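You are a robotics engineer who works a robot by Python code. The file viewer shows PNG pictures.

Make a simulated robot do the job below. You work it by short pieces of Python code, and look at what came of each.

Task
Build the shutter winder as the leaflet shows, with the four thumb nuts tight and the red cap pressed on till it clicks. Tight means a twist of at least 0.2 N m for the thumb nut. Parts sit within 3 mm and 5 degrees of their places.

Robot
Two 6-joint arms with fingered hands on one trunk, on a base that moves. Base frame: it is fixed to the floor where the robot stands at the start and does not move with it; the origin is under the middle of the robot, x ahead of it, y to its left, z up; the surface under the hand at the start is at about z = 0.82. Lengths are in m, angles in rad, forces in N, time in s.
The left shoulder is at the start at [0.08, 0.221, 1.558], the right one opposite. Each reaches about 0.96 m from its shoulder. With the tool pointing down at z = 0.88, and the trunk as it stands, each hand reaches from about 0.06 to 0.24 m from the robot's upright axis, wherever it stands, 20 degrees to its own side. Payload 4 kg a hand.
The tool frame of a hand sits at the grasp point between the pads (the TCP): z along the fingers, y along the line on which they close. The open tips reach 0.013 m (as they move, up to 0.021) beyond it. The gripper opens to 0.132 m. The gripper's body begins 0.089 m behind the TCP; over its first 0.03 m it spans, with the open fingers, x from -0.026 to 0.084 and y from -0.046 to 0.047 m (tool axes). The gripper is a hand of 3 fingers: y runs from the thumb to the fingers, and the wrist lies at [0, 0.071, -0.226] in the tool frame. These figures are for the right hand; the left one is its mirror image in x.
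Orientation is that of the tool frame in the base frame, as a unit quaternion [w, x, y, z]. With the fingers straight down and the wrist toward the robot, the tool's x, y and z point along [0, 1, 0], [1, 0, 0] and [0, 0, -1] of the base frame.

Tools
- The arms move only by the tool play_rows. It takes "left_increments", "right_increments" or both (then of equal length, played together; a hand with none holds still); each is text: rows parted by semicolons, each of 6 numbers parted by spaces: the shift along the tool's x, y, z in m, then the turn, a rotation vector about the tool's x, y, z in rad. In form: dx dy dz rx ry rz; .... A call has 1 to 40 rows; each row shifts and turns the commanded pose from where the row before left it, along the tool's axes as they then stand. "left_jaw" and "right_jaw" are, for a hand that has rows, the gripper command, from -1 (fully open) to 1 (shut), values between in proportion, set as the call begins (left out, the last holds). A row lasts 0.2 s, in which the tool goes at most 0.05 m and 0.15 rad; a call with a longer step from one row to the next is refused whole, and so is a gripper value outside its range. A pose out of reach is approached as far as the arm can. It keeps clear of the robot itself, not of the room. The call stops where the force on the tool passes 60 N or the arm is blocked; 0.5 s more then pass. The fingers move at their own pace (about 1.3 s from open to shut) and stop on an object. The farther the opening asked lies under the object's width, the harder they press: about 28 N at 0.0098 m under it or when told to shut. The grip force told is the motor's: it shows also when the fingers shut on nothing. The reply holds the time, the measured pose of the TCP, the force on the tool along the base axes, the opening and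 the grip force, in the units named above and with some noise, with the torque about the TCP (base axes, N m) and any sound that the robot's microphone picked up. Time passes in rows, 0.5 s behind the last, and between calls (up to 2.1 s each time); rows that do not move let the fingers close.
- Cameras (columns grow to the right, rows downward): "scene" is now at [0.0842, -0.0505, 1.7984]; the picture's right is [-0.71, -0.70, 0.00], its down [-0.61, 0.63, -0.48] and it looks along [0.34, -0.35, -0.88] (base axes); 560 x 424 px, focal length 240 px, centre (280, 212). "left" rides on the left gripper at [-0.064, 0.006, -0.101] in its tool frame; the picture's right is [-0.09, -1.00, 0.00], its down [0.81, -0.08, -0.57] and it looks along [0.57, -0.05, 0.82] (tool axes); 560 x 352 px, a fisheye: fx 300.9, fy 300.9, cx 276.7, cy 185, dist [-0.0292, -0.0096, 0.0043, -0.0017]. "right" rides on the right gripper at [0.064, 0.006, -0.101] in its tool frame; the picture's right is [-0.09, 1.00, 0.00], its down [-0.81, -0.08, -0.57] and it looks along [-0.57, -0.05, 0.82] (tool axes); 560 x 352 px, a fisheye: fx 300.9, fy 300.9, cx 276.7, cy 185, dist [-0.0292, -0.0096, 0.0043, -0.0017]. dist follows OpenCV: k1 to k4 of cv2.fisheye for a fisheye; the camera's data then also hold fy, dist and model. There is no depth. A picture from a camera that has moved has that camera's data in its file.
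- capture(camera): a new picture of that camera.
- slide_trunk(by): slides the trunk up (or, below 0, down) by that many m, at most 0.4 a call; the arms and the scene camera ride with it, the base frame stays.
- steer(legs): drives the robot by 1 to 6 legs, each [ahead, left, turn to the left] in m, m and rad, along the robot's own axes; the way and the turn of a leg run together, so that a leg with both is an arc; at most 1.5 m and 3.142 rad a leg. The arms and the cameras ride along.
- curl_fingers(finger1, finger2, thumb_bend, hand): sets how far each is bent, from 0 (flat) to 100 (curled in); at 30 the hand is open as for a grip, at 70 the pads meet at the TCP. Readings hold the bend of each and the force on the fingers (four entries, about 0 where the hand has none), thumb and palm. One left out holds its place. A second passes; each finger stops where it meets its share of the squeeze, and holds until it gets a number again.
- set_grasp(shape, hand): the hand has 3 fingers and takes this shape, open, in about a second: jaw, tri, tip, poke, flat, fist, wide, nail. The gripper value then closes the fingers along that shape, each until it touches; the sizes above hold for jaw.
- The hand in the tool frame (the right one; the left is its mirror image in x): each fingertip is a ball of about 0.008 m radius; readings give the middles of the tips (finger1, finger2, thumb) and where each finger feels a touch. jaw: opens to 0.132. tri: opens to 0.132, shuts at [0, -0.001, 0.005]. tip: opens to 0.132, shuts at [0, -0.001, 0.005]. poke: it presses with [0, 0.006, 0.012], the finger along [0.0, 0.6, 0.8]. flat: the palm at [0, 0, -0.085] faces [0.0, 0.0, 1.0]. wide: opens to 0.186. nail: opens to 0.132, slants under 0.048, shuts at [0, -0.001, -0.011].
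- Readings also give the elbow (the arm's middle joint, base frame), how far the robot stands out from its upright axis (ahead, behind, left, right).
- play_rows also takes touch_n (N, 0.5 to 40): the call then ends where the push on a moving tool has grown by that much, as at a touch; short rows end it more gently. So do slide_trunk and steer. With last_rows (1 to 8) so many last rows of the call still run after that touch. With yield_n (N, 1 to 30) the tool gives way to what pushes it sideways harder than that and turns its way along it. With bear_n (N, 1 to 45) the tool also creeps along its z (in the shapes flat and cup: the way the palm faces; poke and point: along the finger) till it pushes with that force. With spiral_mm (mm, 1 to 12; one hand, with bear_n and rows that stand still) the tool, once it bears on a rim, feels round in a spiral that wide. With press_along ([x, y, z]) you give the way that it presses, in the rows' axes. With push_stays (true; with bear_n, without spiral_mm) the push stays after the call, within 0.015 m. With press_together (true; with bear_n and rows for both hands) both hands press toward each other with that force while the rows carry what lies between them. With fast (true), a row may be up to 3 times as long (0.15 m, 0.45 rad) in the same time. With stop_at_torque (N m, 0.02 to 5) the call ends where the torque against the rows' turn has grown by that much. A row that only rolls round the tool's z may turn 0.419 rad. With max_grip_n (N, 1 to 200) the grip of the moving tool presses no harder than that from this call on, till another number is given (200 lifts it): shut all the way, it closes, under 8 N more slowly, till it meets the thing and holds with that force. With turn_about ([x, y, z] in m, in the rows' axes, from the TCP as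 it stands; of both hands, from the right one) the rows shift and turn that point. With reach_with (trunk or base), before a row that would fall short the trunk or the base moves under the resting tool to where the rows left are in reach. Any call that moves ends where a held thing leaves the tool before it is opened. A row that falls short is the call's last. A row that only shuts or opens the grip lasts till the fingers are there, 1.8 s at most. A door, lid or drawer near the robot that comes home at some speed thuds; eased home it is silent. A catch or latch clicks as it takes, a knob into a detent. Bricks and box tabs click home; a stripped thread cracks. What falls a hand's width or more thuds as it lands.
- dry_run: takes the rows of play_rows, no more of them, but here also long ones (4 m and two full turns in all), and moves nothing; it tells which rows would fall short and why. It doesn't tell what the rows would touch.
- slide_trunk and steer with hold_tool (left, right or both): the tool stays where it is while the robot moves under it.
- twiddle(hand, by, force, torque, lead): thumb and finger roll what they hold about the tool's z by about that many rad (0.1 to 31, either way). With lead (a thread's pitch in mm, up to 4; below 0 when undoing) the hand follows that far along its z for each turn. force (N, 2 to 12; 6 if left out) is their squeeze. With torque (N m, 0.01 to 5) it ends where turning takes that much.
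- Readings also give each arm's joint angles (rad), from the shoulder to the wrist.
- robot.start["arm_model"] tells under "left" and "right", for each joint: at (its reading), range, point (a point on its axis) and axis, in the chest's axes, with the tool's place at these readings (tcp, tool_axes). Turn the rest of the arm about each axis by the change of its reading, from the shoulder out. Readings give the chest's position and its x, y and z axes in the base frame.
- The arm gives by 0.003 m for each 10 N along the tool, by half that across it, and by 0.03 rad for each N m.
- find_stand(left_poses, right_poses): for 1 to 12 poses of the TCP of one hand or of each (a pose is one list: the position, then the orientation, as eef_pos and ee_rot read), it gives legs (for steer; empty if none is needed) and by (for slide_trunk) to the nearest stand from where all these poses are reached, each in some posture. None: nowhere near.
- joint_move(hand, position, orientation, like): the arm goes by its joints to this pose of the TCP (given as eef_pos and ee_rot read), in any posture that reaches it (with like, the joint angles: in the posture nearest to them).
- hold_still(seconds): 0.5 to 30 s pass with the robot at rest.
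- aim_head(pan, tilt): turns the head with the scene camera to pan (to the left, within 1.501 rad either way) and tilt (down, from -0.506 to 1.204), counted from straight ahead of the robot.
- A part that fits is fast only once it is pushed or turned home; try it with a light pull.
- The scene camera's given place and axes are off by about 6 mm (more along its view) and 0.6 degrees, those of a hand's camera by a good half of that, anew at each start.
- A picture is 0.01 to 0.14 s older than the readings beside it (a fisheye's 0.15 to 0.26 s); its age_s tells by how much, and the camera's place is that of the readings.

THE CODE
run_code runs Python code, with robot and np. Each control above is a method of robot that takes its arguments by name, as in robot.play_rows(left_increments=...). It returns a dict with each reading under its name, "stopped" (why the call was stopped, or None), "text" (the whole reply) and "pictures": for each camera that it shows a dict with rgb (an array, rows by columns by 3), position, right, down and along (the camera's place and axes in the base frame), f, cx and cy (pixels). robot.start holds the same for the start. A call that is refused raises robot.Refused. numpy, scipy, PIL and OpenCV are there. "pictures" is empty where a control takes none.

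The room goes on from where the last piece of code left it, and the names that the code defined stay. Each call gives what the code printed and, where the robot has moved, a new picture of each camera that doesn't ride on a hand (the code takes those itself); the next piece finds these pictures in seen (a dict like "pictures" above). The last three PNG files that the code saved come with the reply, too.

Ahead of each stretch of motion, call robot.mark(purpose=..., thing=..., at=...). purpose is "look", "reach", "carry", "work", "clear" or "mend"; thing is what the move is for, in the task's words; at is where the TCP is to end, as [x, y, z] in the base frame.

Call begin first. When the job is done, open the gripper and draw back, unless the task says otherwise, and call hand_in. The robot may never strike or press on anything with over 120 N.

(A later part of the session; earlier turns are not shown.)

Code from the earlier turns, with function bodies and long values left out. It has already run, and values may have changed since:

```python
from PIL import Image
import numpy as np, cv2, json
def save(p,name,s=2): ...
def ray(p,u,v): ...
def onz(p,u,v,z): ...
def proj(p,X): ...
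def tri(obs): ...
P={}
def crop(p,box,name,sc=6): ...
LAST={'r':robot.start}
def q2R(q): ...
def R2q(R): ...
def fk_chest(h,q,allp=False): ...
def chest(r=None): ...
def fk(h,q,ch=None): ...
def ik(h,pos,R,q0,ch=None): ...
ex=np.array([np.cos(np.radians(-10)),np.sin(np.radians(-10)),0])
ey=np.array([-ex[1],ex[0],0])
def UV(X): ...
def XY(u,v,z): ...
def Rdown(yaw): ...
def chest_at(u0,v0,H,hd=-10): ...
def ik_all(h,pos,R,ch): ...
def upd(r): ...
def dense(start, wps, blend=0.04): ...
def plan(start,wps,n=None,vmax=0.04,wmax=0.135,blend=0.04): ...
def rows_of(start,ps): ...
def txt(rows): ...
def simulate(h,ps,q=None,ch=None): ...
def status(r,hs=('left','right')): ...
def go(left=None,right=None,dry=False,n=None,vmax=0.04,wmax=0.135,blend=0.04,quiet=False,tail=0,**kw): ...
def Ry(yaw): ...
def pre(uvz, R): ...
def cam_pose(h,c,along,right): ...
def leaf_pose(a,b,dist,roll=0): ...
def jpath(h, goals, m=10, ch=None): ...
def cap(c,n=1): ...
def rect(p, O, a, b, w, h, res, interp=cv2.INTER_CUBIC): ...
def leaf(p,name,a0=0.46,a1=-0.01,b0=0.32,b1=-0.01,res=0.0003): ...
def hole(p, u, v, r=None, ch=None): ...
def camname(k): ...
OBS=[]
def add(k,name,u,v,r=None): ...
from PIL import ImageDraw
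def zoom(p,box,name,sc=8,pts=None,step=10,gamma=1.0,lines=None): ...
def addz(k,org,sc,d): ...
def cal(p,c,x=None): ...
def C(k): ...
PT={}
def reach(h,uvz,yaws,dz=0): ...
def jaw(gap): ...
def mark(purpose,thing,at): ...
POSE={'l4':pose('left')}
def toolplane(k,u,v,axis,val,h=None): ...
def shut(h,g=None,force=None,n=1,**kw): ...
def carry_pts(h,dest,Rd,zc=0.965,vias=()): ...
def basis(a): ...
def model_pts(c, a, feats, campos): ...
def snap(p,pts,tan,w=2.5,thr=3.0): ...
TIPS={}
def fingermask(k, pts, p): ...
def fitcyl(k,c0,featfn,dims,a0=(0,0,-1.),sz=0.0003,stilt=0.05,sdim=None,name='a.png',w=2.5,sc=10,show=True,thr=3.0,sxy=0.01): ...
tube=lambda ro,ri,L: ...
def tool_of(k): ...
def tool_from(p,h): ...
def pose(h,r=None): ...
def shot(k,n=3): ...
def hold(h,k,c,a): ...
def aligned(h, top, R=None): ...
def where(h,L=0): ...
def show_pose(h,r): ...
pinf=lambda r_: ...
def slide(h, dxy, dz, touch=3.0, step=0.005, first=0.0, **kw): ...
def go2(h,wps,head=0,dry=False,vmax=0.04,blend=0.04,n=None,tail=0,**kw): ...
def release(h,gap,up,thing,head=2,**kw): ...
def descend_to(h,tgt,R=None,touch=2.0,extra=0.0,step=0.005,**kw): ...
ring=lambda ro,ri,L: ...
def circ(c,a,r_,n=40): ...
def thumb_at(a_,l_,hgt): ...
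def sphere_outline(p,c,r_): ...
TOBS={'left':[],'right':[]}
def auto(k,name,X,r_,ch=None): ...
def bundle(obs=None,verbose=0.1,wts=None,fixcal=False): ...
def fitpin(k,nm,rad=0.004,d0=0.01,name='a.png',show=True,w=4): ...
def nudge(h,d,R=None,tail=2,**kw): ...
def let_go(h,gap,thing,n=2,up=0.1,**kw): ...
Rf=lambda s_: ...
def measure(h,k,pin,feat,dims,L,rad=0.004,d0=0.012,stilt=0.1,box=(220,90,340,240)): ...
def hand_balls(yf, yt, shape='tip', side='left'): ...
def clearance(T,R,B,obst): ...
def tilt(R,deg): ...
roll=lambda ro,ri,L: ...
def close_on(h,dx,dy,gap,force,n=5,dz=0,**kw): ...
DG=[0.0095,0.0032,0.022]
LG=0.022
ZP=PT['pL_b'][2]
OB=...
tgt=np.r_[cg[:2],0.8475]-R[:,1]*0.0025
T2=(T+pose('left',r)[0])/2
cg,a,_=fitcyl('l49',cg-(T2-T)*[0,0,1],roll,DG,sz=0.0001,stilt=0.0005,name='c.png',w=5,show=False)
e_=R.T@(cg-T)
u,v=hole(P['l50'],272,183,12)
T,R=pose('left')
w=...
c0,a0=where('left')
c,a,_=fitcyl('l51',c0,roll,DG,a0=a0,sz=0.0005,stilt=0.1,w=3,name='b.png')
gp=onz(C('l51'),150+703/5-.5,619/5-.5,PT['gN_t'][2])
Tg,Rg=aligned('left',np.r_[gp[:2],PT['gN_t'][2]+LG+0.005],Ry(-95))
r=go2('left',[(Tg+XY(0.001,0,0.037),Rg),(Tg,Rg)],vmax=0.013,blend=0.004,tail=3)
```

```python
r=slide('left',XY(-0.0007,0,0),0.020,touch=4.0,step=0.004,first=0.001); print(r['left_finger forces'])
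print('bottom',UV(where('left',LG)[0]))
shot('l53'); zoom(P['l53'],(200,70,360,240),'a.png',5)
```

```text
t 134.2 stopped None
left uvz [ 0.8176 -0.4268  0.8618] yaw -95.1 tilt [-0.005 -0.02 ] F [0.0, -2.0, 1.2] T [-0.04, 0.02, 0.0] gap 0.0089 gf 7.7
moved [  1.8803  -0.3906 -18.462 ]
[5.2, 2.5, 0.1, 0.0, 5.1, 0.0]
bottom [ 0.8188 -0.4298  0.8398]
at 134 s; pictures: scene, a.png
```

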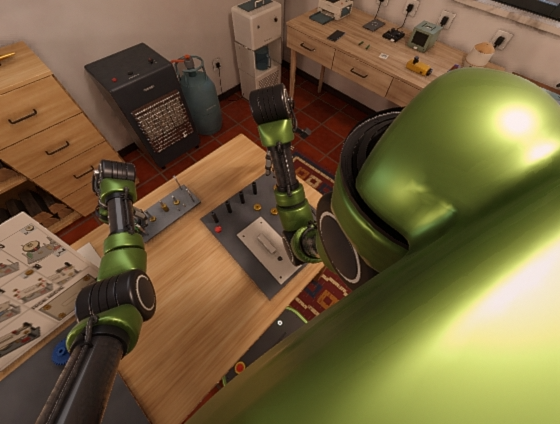

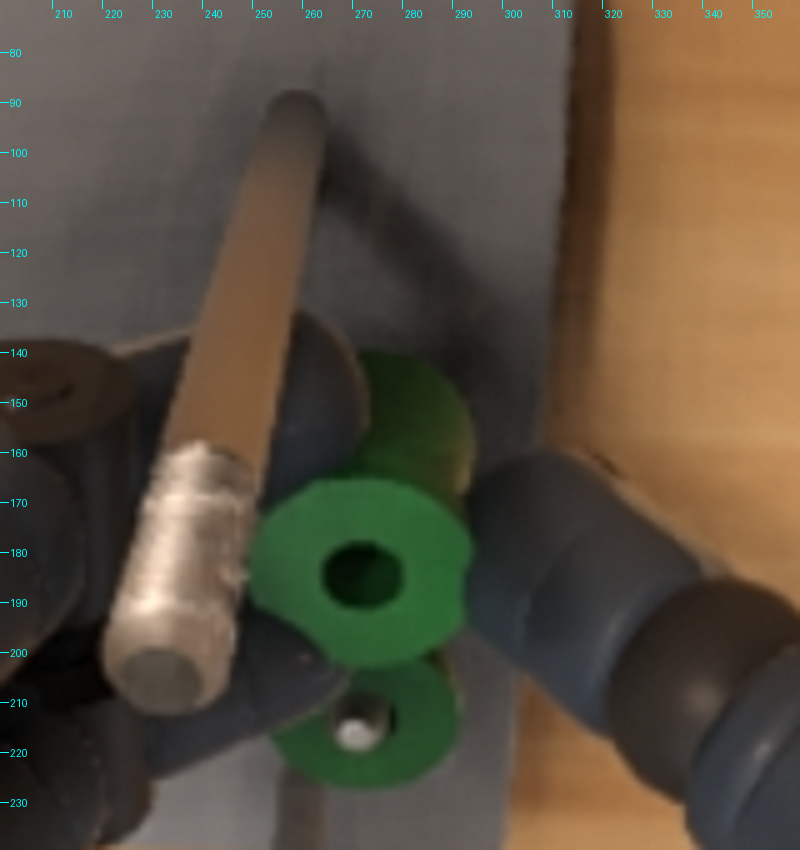

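```python
T,R=pose('left'); mark('clear','green roller',T+[0,0,0.08])
r=go2('left',[(T+[0,0,0.068],R),(XY(0.795,-0.40,0.942),Ry(-112))],head=3,blend=0.012,vmax=0.03,left_jaw=jaw(0.021),tail=1)
shot('l54'); zoom(P['l54'],(170,60,370,260),'a.png',5)
RD=dict(l2=(0.7067,-0.0914,1.2422),r2=(0.5936,-0.8782,1.2436),l3=(0.7064,-0.0915,1.0327),r3=(0.5922,-0.8772,1.0345),l4=(0.6667,-0.1505,0.915),l5=(0.6704,-0.1483,0.8573),l7=(0.8284,-0.5369,0.9615),l8=(0.8325,-0.5367,0.9262),l14=(0.6459,0.0713,0.8923),l18=(0.6474,0.0393,0.9509),l22=(0.6476,-0.0436,0.8669),l23=(0.6307,-0.0413,0.8477),l24=(0.6058,-0.0255,0.8449),l25=(0.6057,-0.0053,0.8674),l41=(0.8019,-0.5493,0.9459),l44=(0.8409,-0.4262,0.9282),l48=(0.4386,-0.0324,0.8739),l49=(0.4386,-0.0335,0.8489),l34=(0.5497,0.0004,0.8348),l51=(0.8156,-0.4303,0.9257),l52=(0.8183,-0.4273,0.8812),l1=(0.4844,0.46,1.2412),r1=(0.5152,-0.3325,1.2409))
RD['left0']=UV(robot.start['left_eef_pos']); RD['right0']=UV(robot.start['right_eef_pos'])
for k,t in RD.items():
    T,R=tool_of(k); dlt=XY(*t)-T; print(k,np.round(R.T@dlt*1000,1),end='; '); P[k]['position']=P[k]['position']+dlt; POSE[k]=tool_of(k)
for c in TOBS: TOBS[c]=[(k,tool_of(k)[0]+tool_of(k)[1]@np.array(TIPS[k][i%3]),uv) for i,(k,X_,uv) in enumerate(TOBS[c])]
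OBS[:]=[o for o in OBS if o[0] not in('l12','l20')]
def pose(h,r=None):
    if r is not None: return np.array(r[h+'_eef_pos'],float),q2R(r[h+'_ee_rot'])
    return np.array(LAST['r'][h+'_eef_pos'],float),tool_from(robot.capture(camera=h)['pictures'][h],h)[1]
def shot(k,n=3):
    h=camname(k); P[k]=cap(h,n); T,R=tool_from(P[k],h); P[k]['position']=P[k]['position']+np.array(LAST['r'][h+'_eef_pos'])-T
    POSE[k]=tool_from(P[k],h); TIPS[k]=LAST['r'][h+'_fingertips']; return P[k]
def show_pose(h,r): pass
addz('l51',(150,0),5,dict(gN_t=(703,619),gN_b=(712,555),sNL_b=(661,356),sNL_t=(592,568),cNL=(848,243)))
for k,(A,B,G) in dict(l48=((558,153),(590,51),(546,298)),l49=((568,193),(610,71),(551,361))).items():
    add(k,'pawlA',A[0]/2-.5,A[1]/2-.5,11); add(k,'pawlB',B[0]/2-.5,B[1]/2-.5); add(k,'green2',G[0]/2-.5,G[1]/2-.5,11)
add('l48','white',994/2-.5,475/2-.5,7); add('l49','white',1029/2-.5,540/2-.5,7)
addz('r1',(395,60),10,dict(pawlA=(499,250),pawlB=(586,182)))
e=bundle(verbose=1)
```

```text
t 137.3 stopped None
left uvz [ 0.7958 -0.3988  0.9411] yaw -111.8 tilt [0.004 0.004] F [-0.2, -0.4, -0.6] T [0.0, 0.0, 0.01] gap 0.0218 gf 0.0
  err mm [ 0.1  1.4 -0.9] maxerr 0.0000 minmargin 0.07(end 0.13) elbow zmin 1.077 qend [-0.41  0.66  0.    1.29 -0.75 -1.88 -1.8 ]
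l2 [-0.7 -0.6 -1.1]; r2 [-1.6  0.1 -0.1]; l3 [ 0.9 -0.8 -0.2]; r3 [-0.   0.7  0.5]; l4 [ 0.1  0.6 -0.7]; l5 [ 0.1 -0.9  0.5]; l7 [ 0.4 -0.  -1. ]; l8 [-0.6 -1.4  0.9]; l14 [0.8 0.  0.2]; l18 [0.3 0.3 0.1]; l22 [ 0.9  0.3 -1.1]; l23 [0.8 0.1 0.2]; l24 [ 0.4 -0.8 -0.7]; l25 [ 0.3 -0.1 -0.8]; l41 [ 1.   0.2 -0.2]; l44 [-0.5 -1.5 -1.5]; l48 [ 1.3 -0.2 -0.2]; l49 [ 1.1 -0.8 -1.5]; l34 [ 0.3 -0.8 -1.4]; l51 [ 0.4  0.4 -1.4]; l52 [ 2.5  0.9 -1.4]; l1 [ 1.   0.3 -1.1]; r1 [-0.6 -1.1  1.1]; left0 [ 0.4 -0.3  0.2]; right0 [0.4 0.8 0.1]; cal [-0.8 -5.1 -3.6 -4.9 -4.7 -0.6  1.5 -0.3  0.9  3.6  5.9 -2.4] 
sd  [0.3 0.4 0.7 2.2 1.4 1.5 1.1 1.  0.9 2.4 2.1 2. ] odo [ 0.1 -0.4  0.9]
{'l1': 0.17, 'l14': 0.1, 'l18': 0.12, 'l2': 0.36, 'l22': 0.08, 'l23': 0.11, 'l24': 0.11, 'l25': 0.08, 'l4': 0.12, 'l41': 0.14, 'l44': 0.33, 'l48': 0.16, 'l49': 0.13, 'l5': 0.09, 'l51': 0.4, 'l7': 0.26, 'l8': 0.24, 'left0': 0.06, 'r1': 0.24, 'r2': 0.43, 'r3': 0.05, 'right0': 0.08, 'tips_left': 1.12}
blue [ 0.6374 -0.0952  0.8576] [0.4 0.5 0.8]
cA [ 0.5446 -0.7408  0.8346] [1.1 2.5 5.5]
cB [ 0.5502 -0.6619  0.8346] [1.3 3.7 5.5]
cFL [ 0.8844 -0.4143  0.8313] [1.8 1.6 1.1]
cFR [ 0.8799 -0.6459  0.8312] [0.7 1.  1.1]
cNL [ 0.7746 -0.4113  0.8311] [0.6 0.5 1.1]
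cNR [ 0.771  -0.6444  0.8312] [0.6 0.9 1.1]
gF_b [ 0.8423 -0.4302  0.8314] [0.6 0.5 1.1]
gF_t [ 0.8423 -0.4303  0.8545] [0.6 0.5 1.2]
gN_b [ 0.8182 -0.4296  0.8314] [0.5 0.5 1.1]
gN_t [ 0.8182 -0.4296  0.8545] [0.5 0.5 1.2]
green1 [ 0.63   -0.0333  0.8493] [0.5 0.6 0.8]
green2 [ 0.4367 -0.0355  0.8493] [0.5 0.4 0.7]
n1 [ 0.5481 -0.891   0.8466] [0.9 0.9 7. ]
n2 [ 0.6047 -0.8838  0.8466] [1.8 0.9 7. ]
n3 [ 0.5407 -0.8035  0.8466] [1.  2.1 7. ]
n4 [ 0.5967 -0.7731  0.8466] [2.  2.5 7. ]
pL_b [ 0.829  -0.4821  0.8313] [0.5 0.5 1.1]
pL_t [ 0.829  -0.4821  0.8913] [0.4 0.5 1.1]
pM_b [ 0.8281 -0.536   0.8313] [0.4 0.6 1.1]
pM_t [ 0.8281 -0.5361  0.8929] [0.4 0.6 1.2]
pR_b [ 0.8272 -0.5801  0.8313] [0.6 1.  1.1]
pR_t [ 0.8272 -0.5801  0.8762] [0.6 1.  1.6]
pawlA [ 0.4022 -0.0314  0.8464] [0.5 0.4 0.9]
pawlB [ 0.3793 -0.0241  0.8464] [0.5 0.4 0.9]
qL_b [ 0.7936 -0.5674  0.8312] [0.4 0.6 1.1]
qL_t [ 0.7935 -0.5674  0.8475] [0.4 0.6 1.1]
qR_b [ 0.7931 -0.5914  0.8313] [0.5 0.7 1.1]
qR_t [ 0.793  -0.5914  0.8474] [0.5 0.7 1.2]
sFL_b [ 0.8705 -0.4374  0.8314] [0.6 0.5 1.1]
sFL_t [ 0.8705 -0.4374  0.9111] [0.6 0.5 0.9]
sFR_b [ 0.8665 -0.6276  0.8315] [0.5 0.8 1.1]
sFR_t [ 0.8664 -0.6276  0.9111] [0.5 0.8 0.9]
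sNL_b [ 0.7901 -0.4359  0.8312] [0.4 0.4 1.1]
sNL_t [ 0.7901 -0.4359  0.9112] [0.4 0.4 0.9]
sNR_b [ 0.7866 -0.6261  0.8313] [0.5 0.8 1.1]
sNR_t [ 0.7866 -0.6261  0.9112] [0.5 0.8 0.9]
w1b [ 0.6057 -0.006   0.8358] [0.5 0.5 1. ]
w2 [ 0.5495 -0.0013  0.8358] [0.4 0.4 1. ]
white [0.4812 0.098  0.8777] [0.7 0.6 0.8]
at 137 s; pictures: scene, a.png
```

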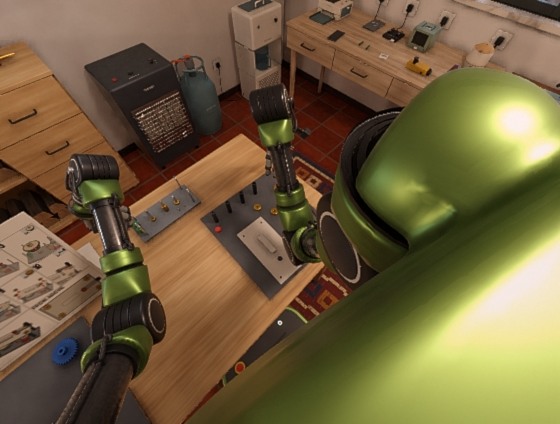

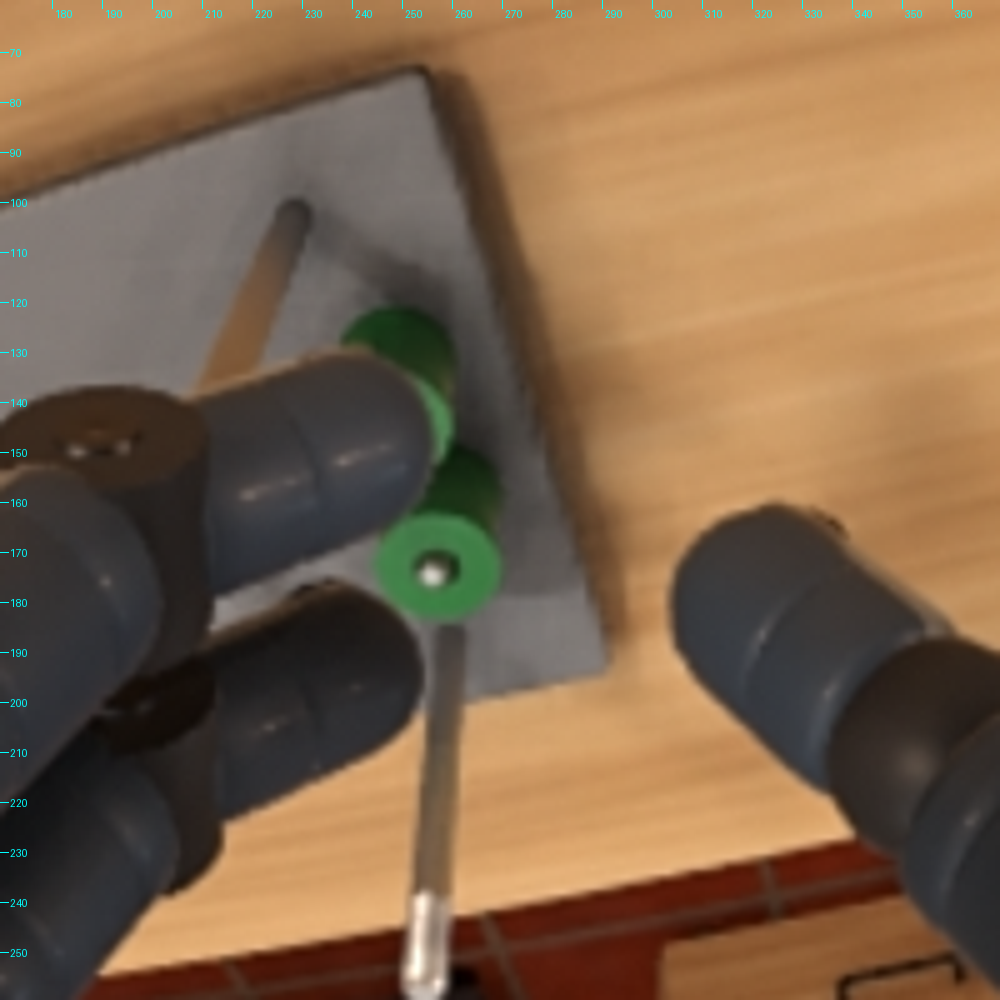

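```python
pc=(PT['pawlA']+PT['pawlB'])/2; es=PT['pawlB']-PT['pawlA']; es[2]=0; print(np.linalg.norm(es)); es/=np.linalg.norm(es); et=np.array([es[1],-es[0],0]); print(UV(es),UV(et))
def grid(im,res,w,h,step=0.005):
    im=Image.fromarray(im); d=ImageDraw.Draw(im)
    for x in np.arange(-w/2,w/2+1e-9,step): X=(x+w/2)/res; d.line([X,0,X,im.height],fill=(0,160,160) if abs(x)>1e-6 else (0,255,255),width=1); d.text((X+2,2),'%d'%round(x*1000),fill=(0,255,255))
    for y in np.arange(-h/2,h/2+1e-9,step): Y=(y+h/2)/res; d.line([0,Y,im.width,Y],fill=(0,160,160) if abs(y)>1e-6 else (0,255,255),width=1); d.text((2,Y+2),'%d'%round(y*1000),fill=(0,255,255))
    return im
grid(rect(C('l49'),pc+es*0.03+et*0.02,-es,-et,0.06,0.04,0.00005),0.00005,0.06,0.04).save('a.png')
grid(rect(C('left0'),pc+es*0.03+et*0.02,-es,-et,0.06,0.04,0.00005),0.00005,0.06,0.04).save('b.png')
p=C('l54'); T,R=POSE['l54']
zoom(P['l54'],(220,100,290,200),'c.png',9,lines=[proj(p,circ(np.r_[PT[n_][:2],z],[0,0,1.],0.0095)) for n_ in('gN_b','gF_b') for z in (0.8313,0.8533)])
```

```text
0.02398981809382302
[-0.9517  0.3072  0.    ] [0.3072 0.9517 0.    ]
at 137 s; pictures: a.png, b.png, c.png
```

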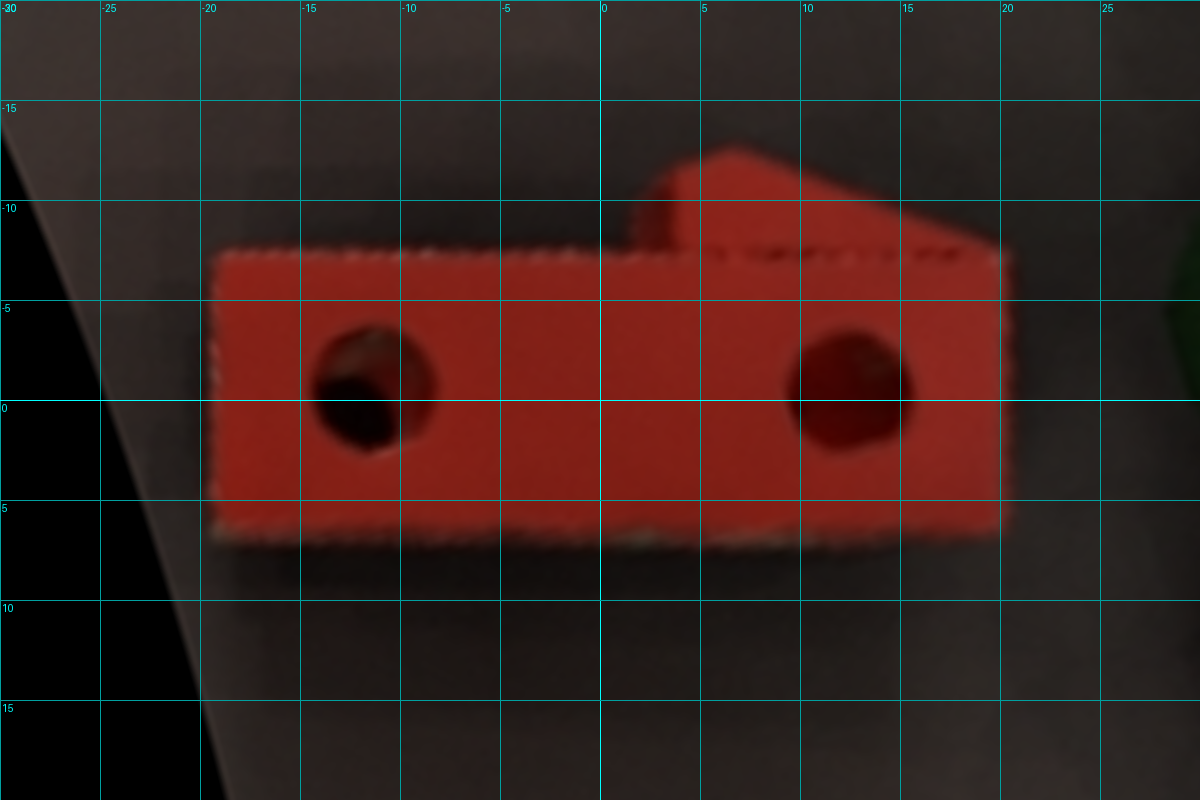

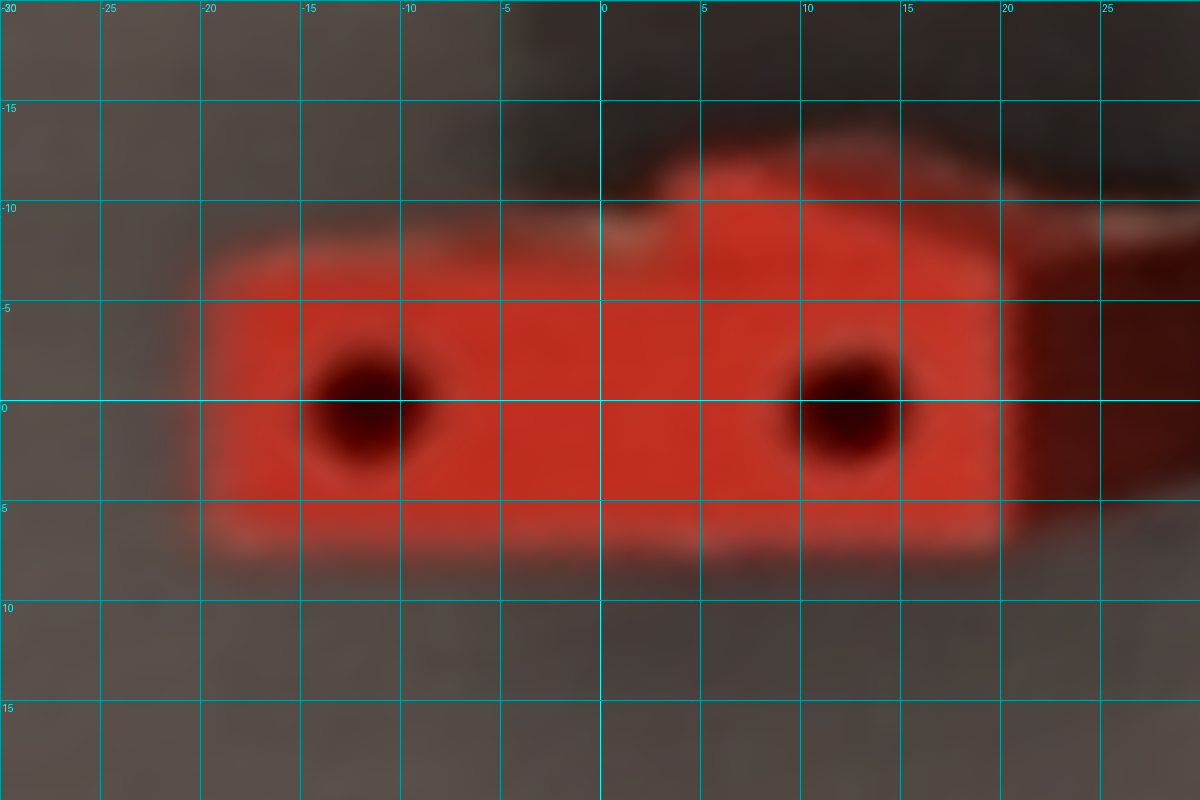

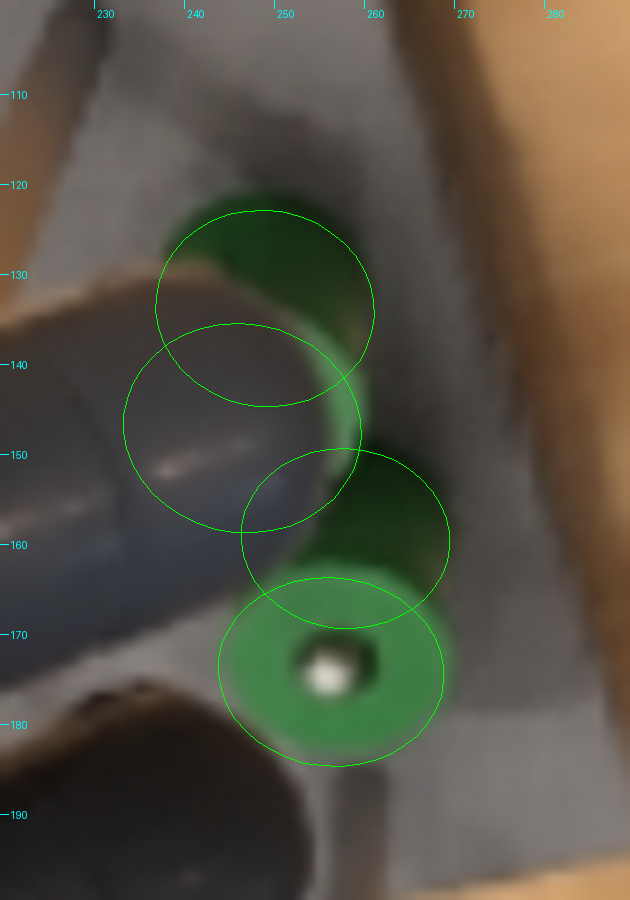

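```python
psi=22; yawP=np.degrees(np.arctan2(-et@ey,-et@ex))+psi; print(yawP)
R=Ry(yawP); tgt=np.r_[(pc+es*0.0067+et*0.0018)[:2],0.846]
mark('reach','red pawl',tgt)
w=[(XY(0.66,-0.28,0.935),Ry(-120)),(XY(0.44,-0.13,0.915),Ry(-102)),(np.r_[tgt[:2],0.895],R),(tgt,R)]
r=go2('left',w,blend=0.035,tail=3,left_jaw=jaw(0.044))
shot('l55'); save(P['l55'],'a.png')
p=C('l55'); T,R=POSE['l55']
hs={}
for n_ in ('pawlA','pawlB'):
    u,v=hole(P['l55'],*proj(p,PT[n_])[0],12); hs[n_]=onz(p,u,v,0.8464); print(n_,UV(hs[n_]),R.T@(hs[n_]-T))
pc2=(hs['pawlA']+hs['pawlB'])/2; print('tcp in pawl frame s,t',(T-pc2)@es,(T-pc2)@et,r['left_fingertips'],r['left_bend'])
```

```text
-85.88843691424408
t 140.9 stopped None
left uvz [ 0.4283 -0.1002  0.9121] yaw -98.4 tilt [-0.     0.006] F [-0.4, 0.3, -0.5] T [-0.02, 0.01, -0.03] gap 0.0436 gf 0.0
  > left hand out of reach, approached as far as the arm can: row 14 (row 14: the arm would meet the robot's body; short by 0.017 m and 0.035 rad)
  err mm [ 43.4 -76.3  66.1] maxerr 0.0000 minmargin 0.04(end 0.21) elbow zmin 0.973 qend [ 0.69 -0.45  0.    2.36 -0.57 -1.47 -2.25]
pawlA [ 0.4024 -0.0333  0.8464] [-0.0352 -0.0623  0.0659]
pawlB [ 0.3806 -0.0215  0.8464] [-0.0585 -0.0709  0.066 ]
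tcp in pawl frame s,t -0.057437954869235155 -0.05800982832048227 [[-0.0121, 0.0301, 0.0065], [0.0126, 0.0298, 0.0049], [0.0, -0.0307, 0.0038]] [56.0, 56.0, 57.0]
at 141 s; pictures: scene, a.png
```

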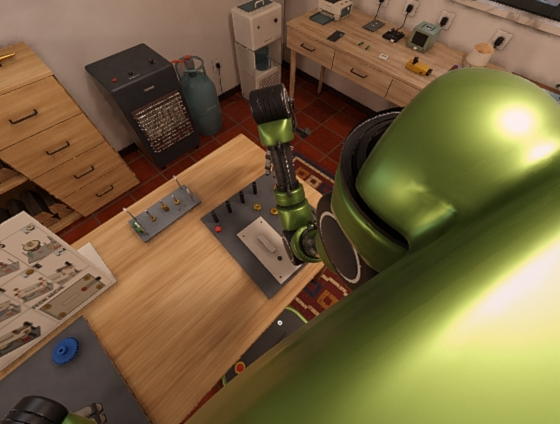

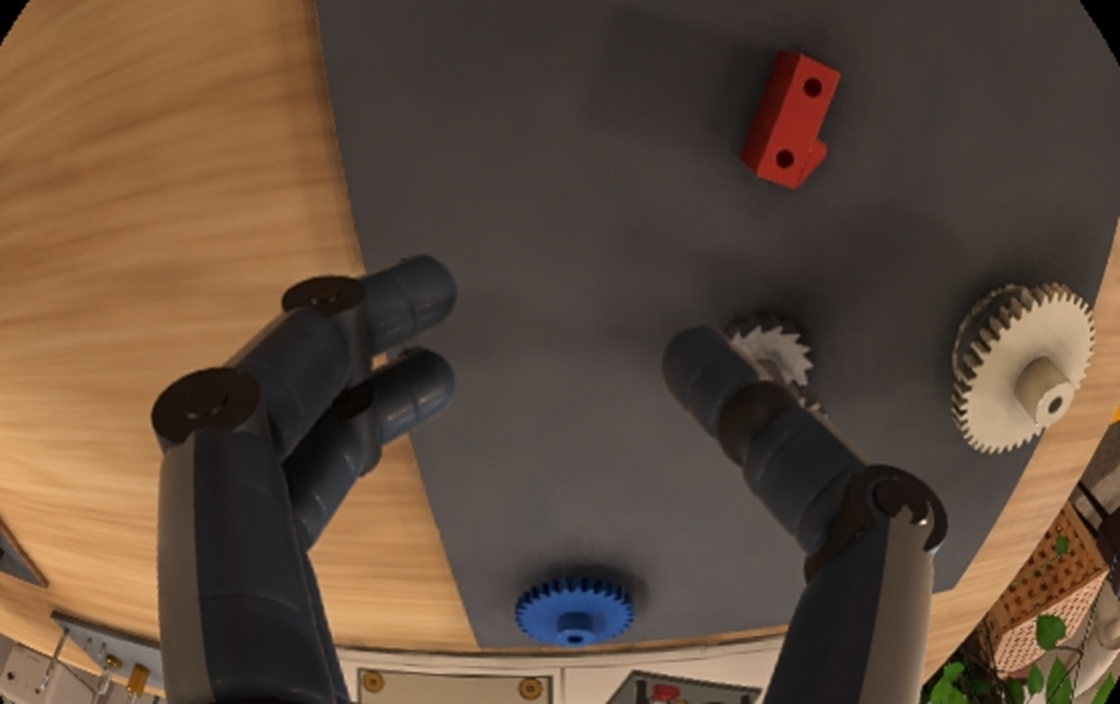

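```python
def dry(h,wps,vmax=0.04,blend=0.04):
    st=pose(h); ps=plan(st,wps,None,vmax,0.135,blend); t=robot.dry_run(**{h+'_increments':txt(rows_of(st,ps))})['text']; print(len(ps),simulate(h,ps),'\n  ',t.split('\n')[0][:520])
R=Ry(yawP)
print(r['left_joint angles'],r['left_elbow'],UV(np.array(r['left_elbow'])))
dry('left',[(XY(0.42,-0.05,0.90),Ry(-92)),(np.r_[tgt[:2],0.875],R),(tgt,R)],0.02,0.02)
dry('left',[(XY(0.44,-0.085,0.88),Ry(-92)),(np.r_[tgt[:2],0.868],R),(tgt,R)],0.02,0.02)
```

```text
[0.284, -0.417, 0.0, 2.541, -0.653, -1.74, -2.238] [0.0682, -0.2859, 0.9897] [ 0.1168 -0.2697  0.9897]
9 maxerr 0.0000 minmargin 0.04(end 0.21) elbow zmin 0.986 qend [ 0.68 -0.44  0.    2.36 -0.57 -1.48 -2.24] 
   left hand would fall short: row 1, 2, 3, 4, 5, 6, 7, 8, 9 (row 1: the arm would meet the robot's body; short by 0.004 m and 0.0 rad; the last pose is in reach with the trunk moved by -0.05 m; with reach_with the robot looks for a place from which the rows are in reach)
9 maxerr 0.0000 minmargin 0.06(end 0.21) elbow zmin 0.987 qend [ 0.68 -0.44  0.    2.36 -0.57 -1.48 -2.24] 
   left hand would fall short: row 5, 6, 7, 8, 9 (row 5: the arm would meet the robot's body; short by 0.014 m and 0.017 rad; the last pose is in reach with the trunk moved by -0.05 m; with reach_with the robot looks for a place from which the rows are in reach)
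at 141 s; pictures: scene
```

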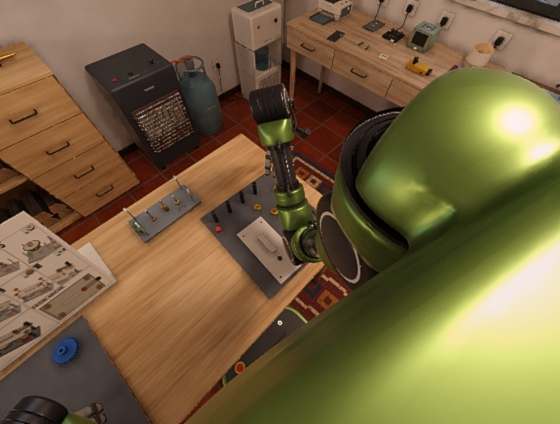

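```python
c_,Rc_=chest()
for nme,p_,R_ in [('pawl',tgt,R),('pawl+',tgt+[0,0,0.025],R),('shaft',XY(0.4885,-0.0275,0.89),Ry(-110)),('shaft+',XY(0.4885,-0.0275,0.945),Ry(-115)),('white',XY(0.481,0.098,0.875),Ry(-105)),('pR hi',XY(0.827,-0.58,0.97),Ry(-170)),('pL hi',XY(0.829,-0.48,0.97),Ry(-165))]:
    for dz in (0,-0.045):
        z=ik_all('left',p_,R_,(c_+[0,0,dz],Rc_)); print(nme,dz,None if z is None else (round(z[0],2),np.round(z[1],2)))
r=upd(robot.slide_trunk(by=-0.045)); status(r)
dry('left',[(XY(0.40,-0.04,0.868),Ry(-90)),(np.r_[tgt[:2],0.866],R),(tgt,R)],0.02,0.01)
```

```text
pawl 0 (0.21, array([ 0.68, -0.44,  0.  ,  2.36, -0.57, -1.48, -2.24]))
pawl -0.045 (0.1, array([ 0.67, -0.4 ,  0.  ,  2.46, -0.57, -1.61, -2.33]))
pawl+ 0 (0.15, array([ 0.67, -0.42,  0.  ,  2.42, -0.57, -1.55, -2.29]))
pawl+ -0.045 (0.04, array([ 0.67, -0.36,  0.  ,  2.52, -0.58, -1.69, -2.37]))
shaft 0 (0.24, array([ 0.5 , -0.21,  0.  ,  2.32, -0.45, -1.54, -2.54]))
shaft -0.045 (0.16, array([ 0.5 , -0.14,  0.  ,  2.41, -0.46, -1.68, -2.61]))
shaft+ 0 (0.13, array([ 0.52, -0.14,  0.  ,  2.44, -0.4 , -1.68, -2.7 ]))
shaft+ -0.045 (0.06, array([ 0.52, -0.04,  0.  ,  2.51, -0.41, -1.84, -2.76]))
white 0 (0.29, array([ 0.83, -0.03,  0.  ,  2.1 , -0.32, -1.43, -2.71]))
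white -0.045 (0.25, array([ 0.82,  0.03,  0.  ,  2.18, -0.32, -1.56, -2.76]))
pR hi 0 (0.62, array([-0.6 ,  0.86,  0.  ,  0.99, -0.49, -1.35, -2.38]))
pR hi -0.045 (0.57, array([-0.6 ,  0.89,  0.  ,  1.05, -0.48, -1.44, -2.43]))
pL hi 0 (0.52, array([-0.47,  0.71,  0.  ,  1.27, -0.46, -1.44, -2.48]))
pL hi -0.045 (0.47, array([-0.47,  0.76,  0.  ,  1.32, -0.46, -1.53, -2.52]))
t 141.9 stopped None
left uvz [ 0.4271 -0.1007  0.868 ] yaw -98.4 tilt [-0.     0.006] F [0.3, -0.3, -0.5] T [0.01, -0.02, 0.0] gap 0.0436 gf 0.1
right uvz [ 0.5906 -0.8794  0.9909] yaw 114.4 tilt [ 0.001 -0.002] F [0.3, 0.8, 0.1] T [-0.01, 0.02, 0.02] gap 0.132 gf 0.1
8 maxerr 0.0000 minmargin 0.03(end 0.10) elbow zmin 0.940 qend [ 0.67 -0.4   0.    2.47 -0.57 -1.61 -2.33] 
   left hand would fall short: row 1, 2, 3, 4, 5, 6, 7, 8 (row 1: the arm would meet the robot's body; short by 0.004 m and 0.017 rad; another posture of the arm reaches the last pose; with reach_with the robot looks for a place from which the rows are in reach)
at 142 s; pictures: scene
```

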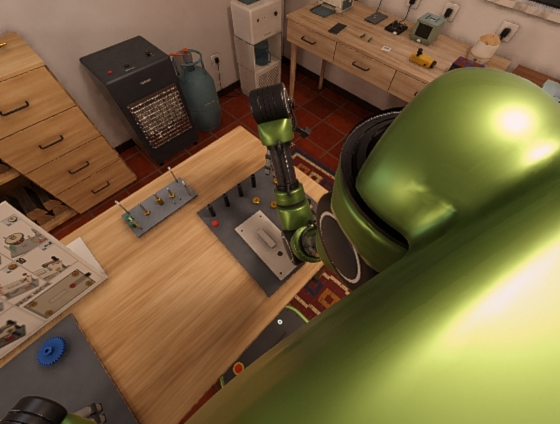

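```python
for w in ([(XY(0.435,-0.085,0.868),Ry(-95)),(XY(0.425,-0.04,0.868),Ry(-90)),(XY(0.40,-0.015,0.868),R),(np.r_[tgt[:2],0.864],R),(tgt,R)],
          [(XY(0.435,-0.085,0.868),Ry(-92)),(XY(0.425,-0.04,0.868),R),(XY(0.405,-0.005,0.868),R)],
          ):
    for p_,R_ in w:
        z=ik_all('left',p_,R_,chest()); print(np.round(z[1],2),end=' ')
    print(); dry('left',w,0.02,0.01)
```

```text
[ 0.33 -0.35  0.    2.5  -0.66 -1.77 -2.25] [ 0.52 -0.3   0.    2.47 -0.62 -1.73 -2.33] [ 0.66 -0.31  0.    2.48 -0.58 -1.7  -2.37] [ 0.67 -0.37  0.    2.51 -0.58 -1.67 -2.36] [ 0.67 -0.4   0.    2.47 -0.57 -1.61 -2.33] 
9 maxerr 0.0000 minmargin 0.04(end 0.10) elbow zmin 0.934 qend [ 0.67 -0.4   0.    2.47 -0.57 -1.61 -2.33] 
   every row is in reach
[ 0.32 -0.34  0.    2.5  -0.68 -1.81 -2.21] [ 0.51 -0.29  0.    2.46 -0.65 -1.78 -2.27] [ 0.68 -0.28  0.    2.46 -0.57 -1.7  -2.39] 
7 maxerr 0.0000 minmargin 0.05(end 0.11) elbow zmin 0.932 qend [ 0.68 -0.28  0.    2.46 -0.57 -1.7  -2.39] 
   every row is in reach
at 142 s; pictures: scene
```

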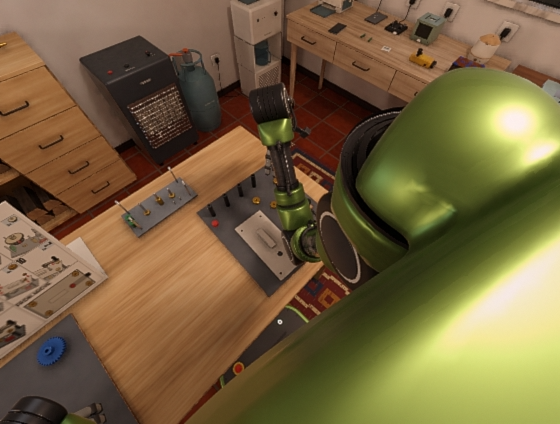

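```python
def go2(h,wps,head=0,dry=False,vmax=0.04,blend=0.04,n=None,tail=0,**kw):
    st=pose(h); ps=plan(st,wps,n,vmax,0.135,blend); rows=[np.zeros(6)]*head+rows_of(st,ps)+[np.zeros(6)]*tail
    t=robot.dry_run(**{h+'_increments':txt(rows)})['text'].split('\n')[0]; sim=simulate(h,ps)
    if dry or not t.startswith('every row') or float(sim.split()[1])>0.004:
        print(len(rows),sim,t[:500])
        if dry: return
        raise RuntimeError('not moved')
    r=upd(robot.play_rows(**{h+'_increments':txt(rows)},**kw)); status(r,(h,)); print('  err mm',np.round(UV(pose(h)[0]-wps[-1][0])*1000,1),sim); return r
w=[(XY(0.435,-0.085,0.868),Ry(-95)),(XY(0.425,-0.04,0.868),Ry(-90)),(XY(0.398,-0.018,0.868),R),(np.r_[tgt[:2],0.865],R),(tgt,R)]
r=go2('left',w,blend=0.01,vmax=0.02,tail=3)
shot('l55'); save(P['l55'],'a.png')
p=C('l55'); T,R=POSE['l55']
hs={}
for n_ in ('pawlA','pawlB'):
    u,v=hole(P['l55'],*proj(p,PT[n_])[0],12); hs[n_]=onz(p,u,v,0.8464); print(n_,UV(hs[n_]),R.T@(hs[n_]-T))
pc2=(hs['pawlA']+hs['pawlB'])/2; print('tcp in pawl frame s,t',(T-pc2)@es,(T-pc2)@et,r['left_fingertips'],r['left_bend'])
```

```text
t 144.4 stopped None
left uvz [ 0.3854 -0.0246  0.8455] yaw -86.0 tilt [ 0.002 -0.002] F [0.4, 0.4, 0.1] T [0.01, -0.01, 0.01] gap 0.0436 gf 0.1
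  err mm [ 0.5 -0.7 -0.5] maxerr 0.0000 minmargin 0.04(end 0.10) elbow zmin 0.934 qend [ 0.67 -0.4   0.    2.47 -0.57 -1.61 -2.33]
pawlA [ 0.4031 -0.0323  0.8464] [ 0.0171  0.0089 -0.0008]
pawlB [ 0.3802 -0.0248  0.8464] [-0.0052 -0.0002 -0.0009]
tcp in pawl frame s,t 0.007129448045727968 0.0018010934965668874 [[-0.0121, 0.0301, 0.0065], [0.0126, 0.0298, 0.0049], [0.0, -0.0307, 0.0038]] [56.0, 56.0, 57.0]
at 144 s; pictures: scene, a.png
```

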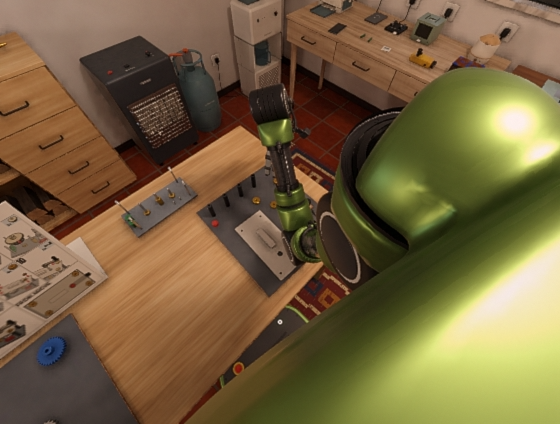

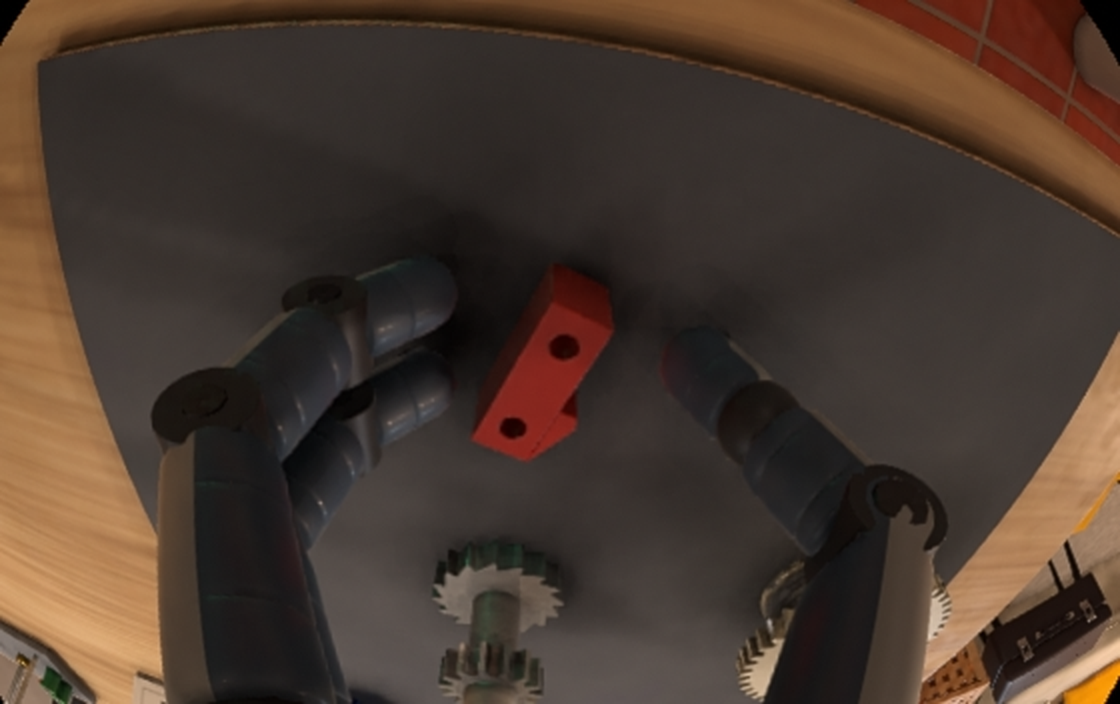

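```python
r=upd(robot.curl_fingers(finger1=65.3,finger2=59.6,thumb_bend=65.5,hand='left')); print(r['left_fingertips'],r['left_bend'],r['left_finger forces'])
shot('l56'); zoom(P['l56'],(190,110,370,250),'a.png',6,gamma=0.7)
```

```text
[[-0.0123, 0.0183, 0.0062], [0.0121, 0.0254, 0.0047], [-0.0007, -0.0174, 0.0045]] [64.0, 59.0, 64.0] [0.0, 0.0, 0.0, 0.0, 0.0, 0.0]
at 146 s; pictures: scene, a.png
```

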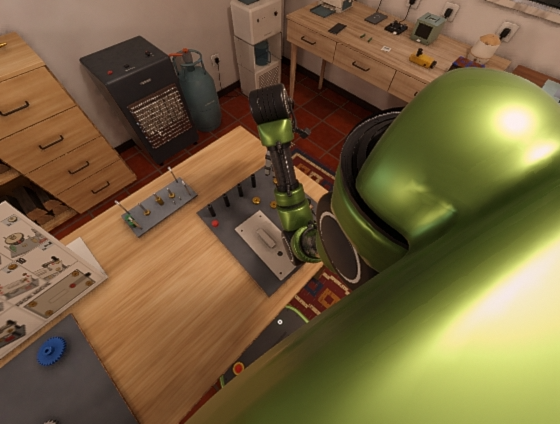

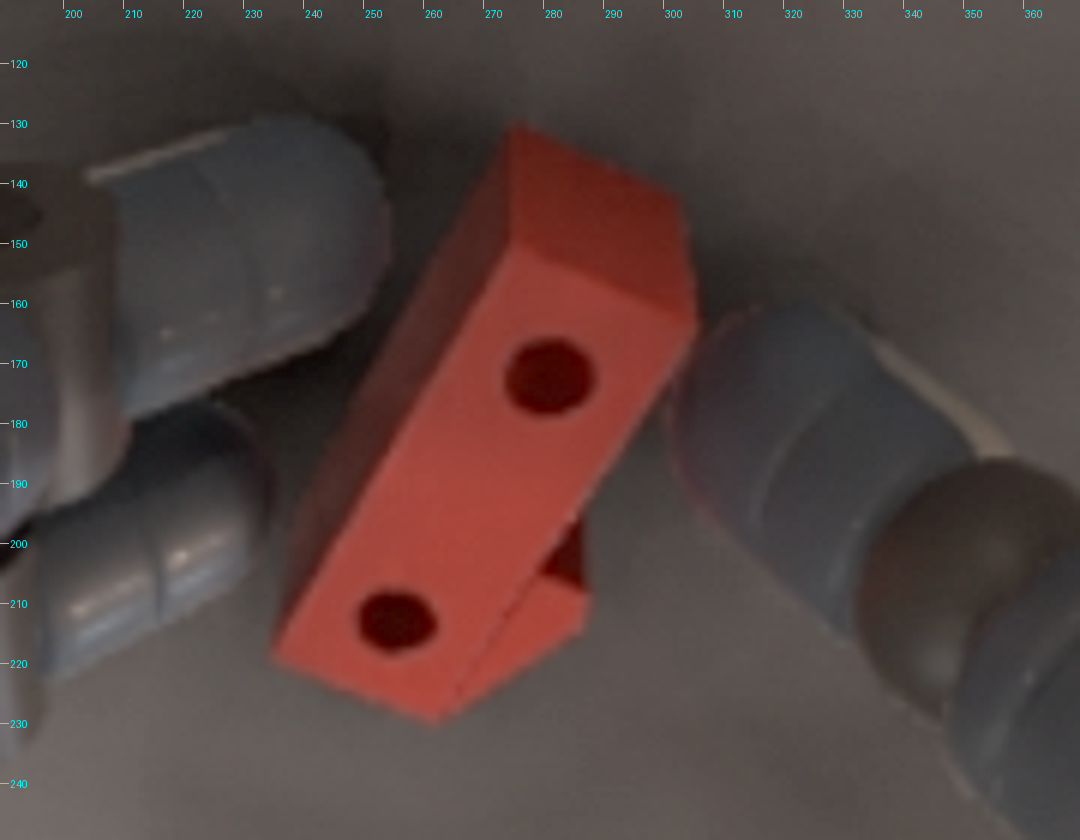

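```python
r=upd(robot.curl_fingers(finger1=72,finger2=63,thumb_bend=71,hand='left')); print(r['left_fingertips'],r['left_bend'],r['left_finger forces'],r.get('left_touch'),r['left_finger_force'])
r=upd(robot.hold_still(seconds=0.5)); print(r['left_fingertips'],r['left_bend'],r['left_finger forces'],r.get('left_touch'),r['left_finger_force'])
shot('l57'); zoom(P['l57'],(190,110,370,250),'a.png',6,gamma=0.7)
```

```text
[[-0.012, 0.0132, 0.0056], [0.0117, 0.0213, 0.0061], [-0.0001, -0.0113, 0.0052]] [67.0, 62.0, 70.0] [3.4, 2.5, 0.0, 0.0, 6.0, 0.0] [[-0.0095, 0.0083, 0.0062], [0.0132, 0.0148, 0.0048], [-0.0023, -0.0048, 0.0045]] 5.9
[[-0.0122, 0.0145, 0.0056], [0.0117, 0.0213, 0.0061], [-0.0001, -0.0113, 0.0052]] [66.0, 62.0, 70.0] [3.5, 2.6, 0.1, 0.0, 6.3, 0.1] [[-0.01, 0.0085, 0.0055], [0.0124, 0.0147, 0.0062], [-0.0017, -0.0044, 0.0053]] 6.1
at 148 s; pictures: scene, a.png
```

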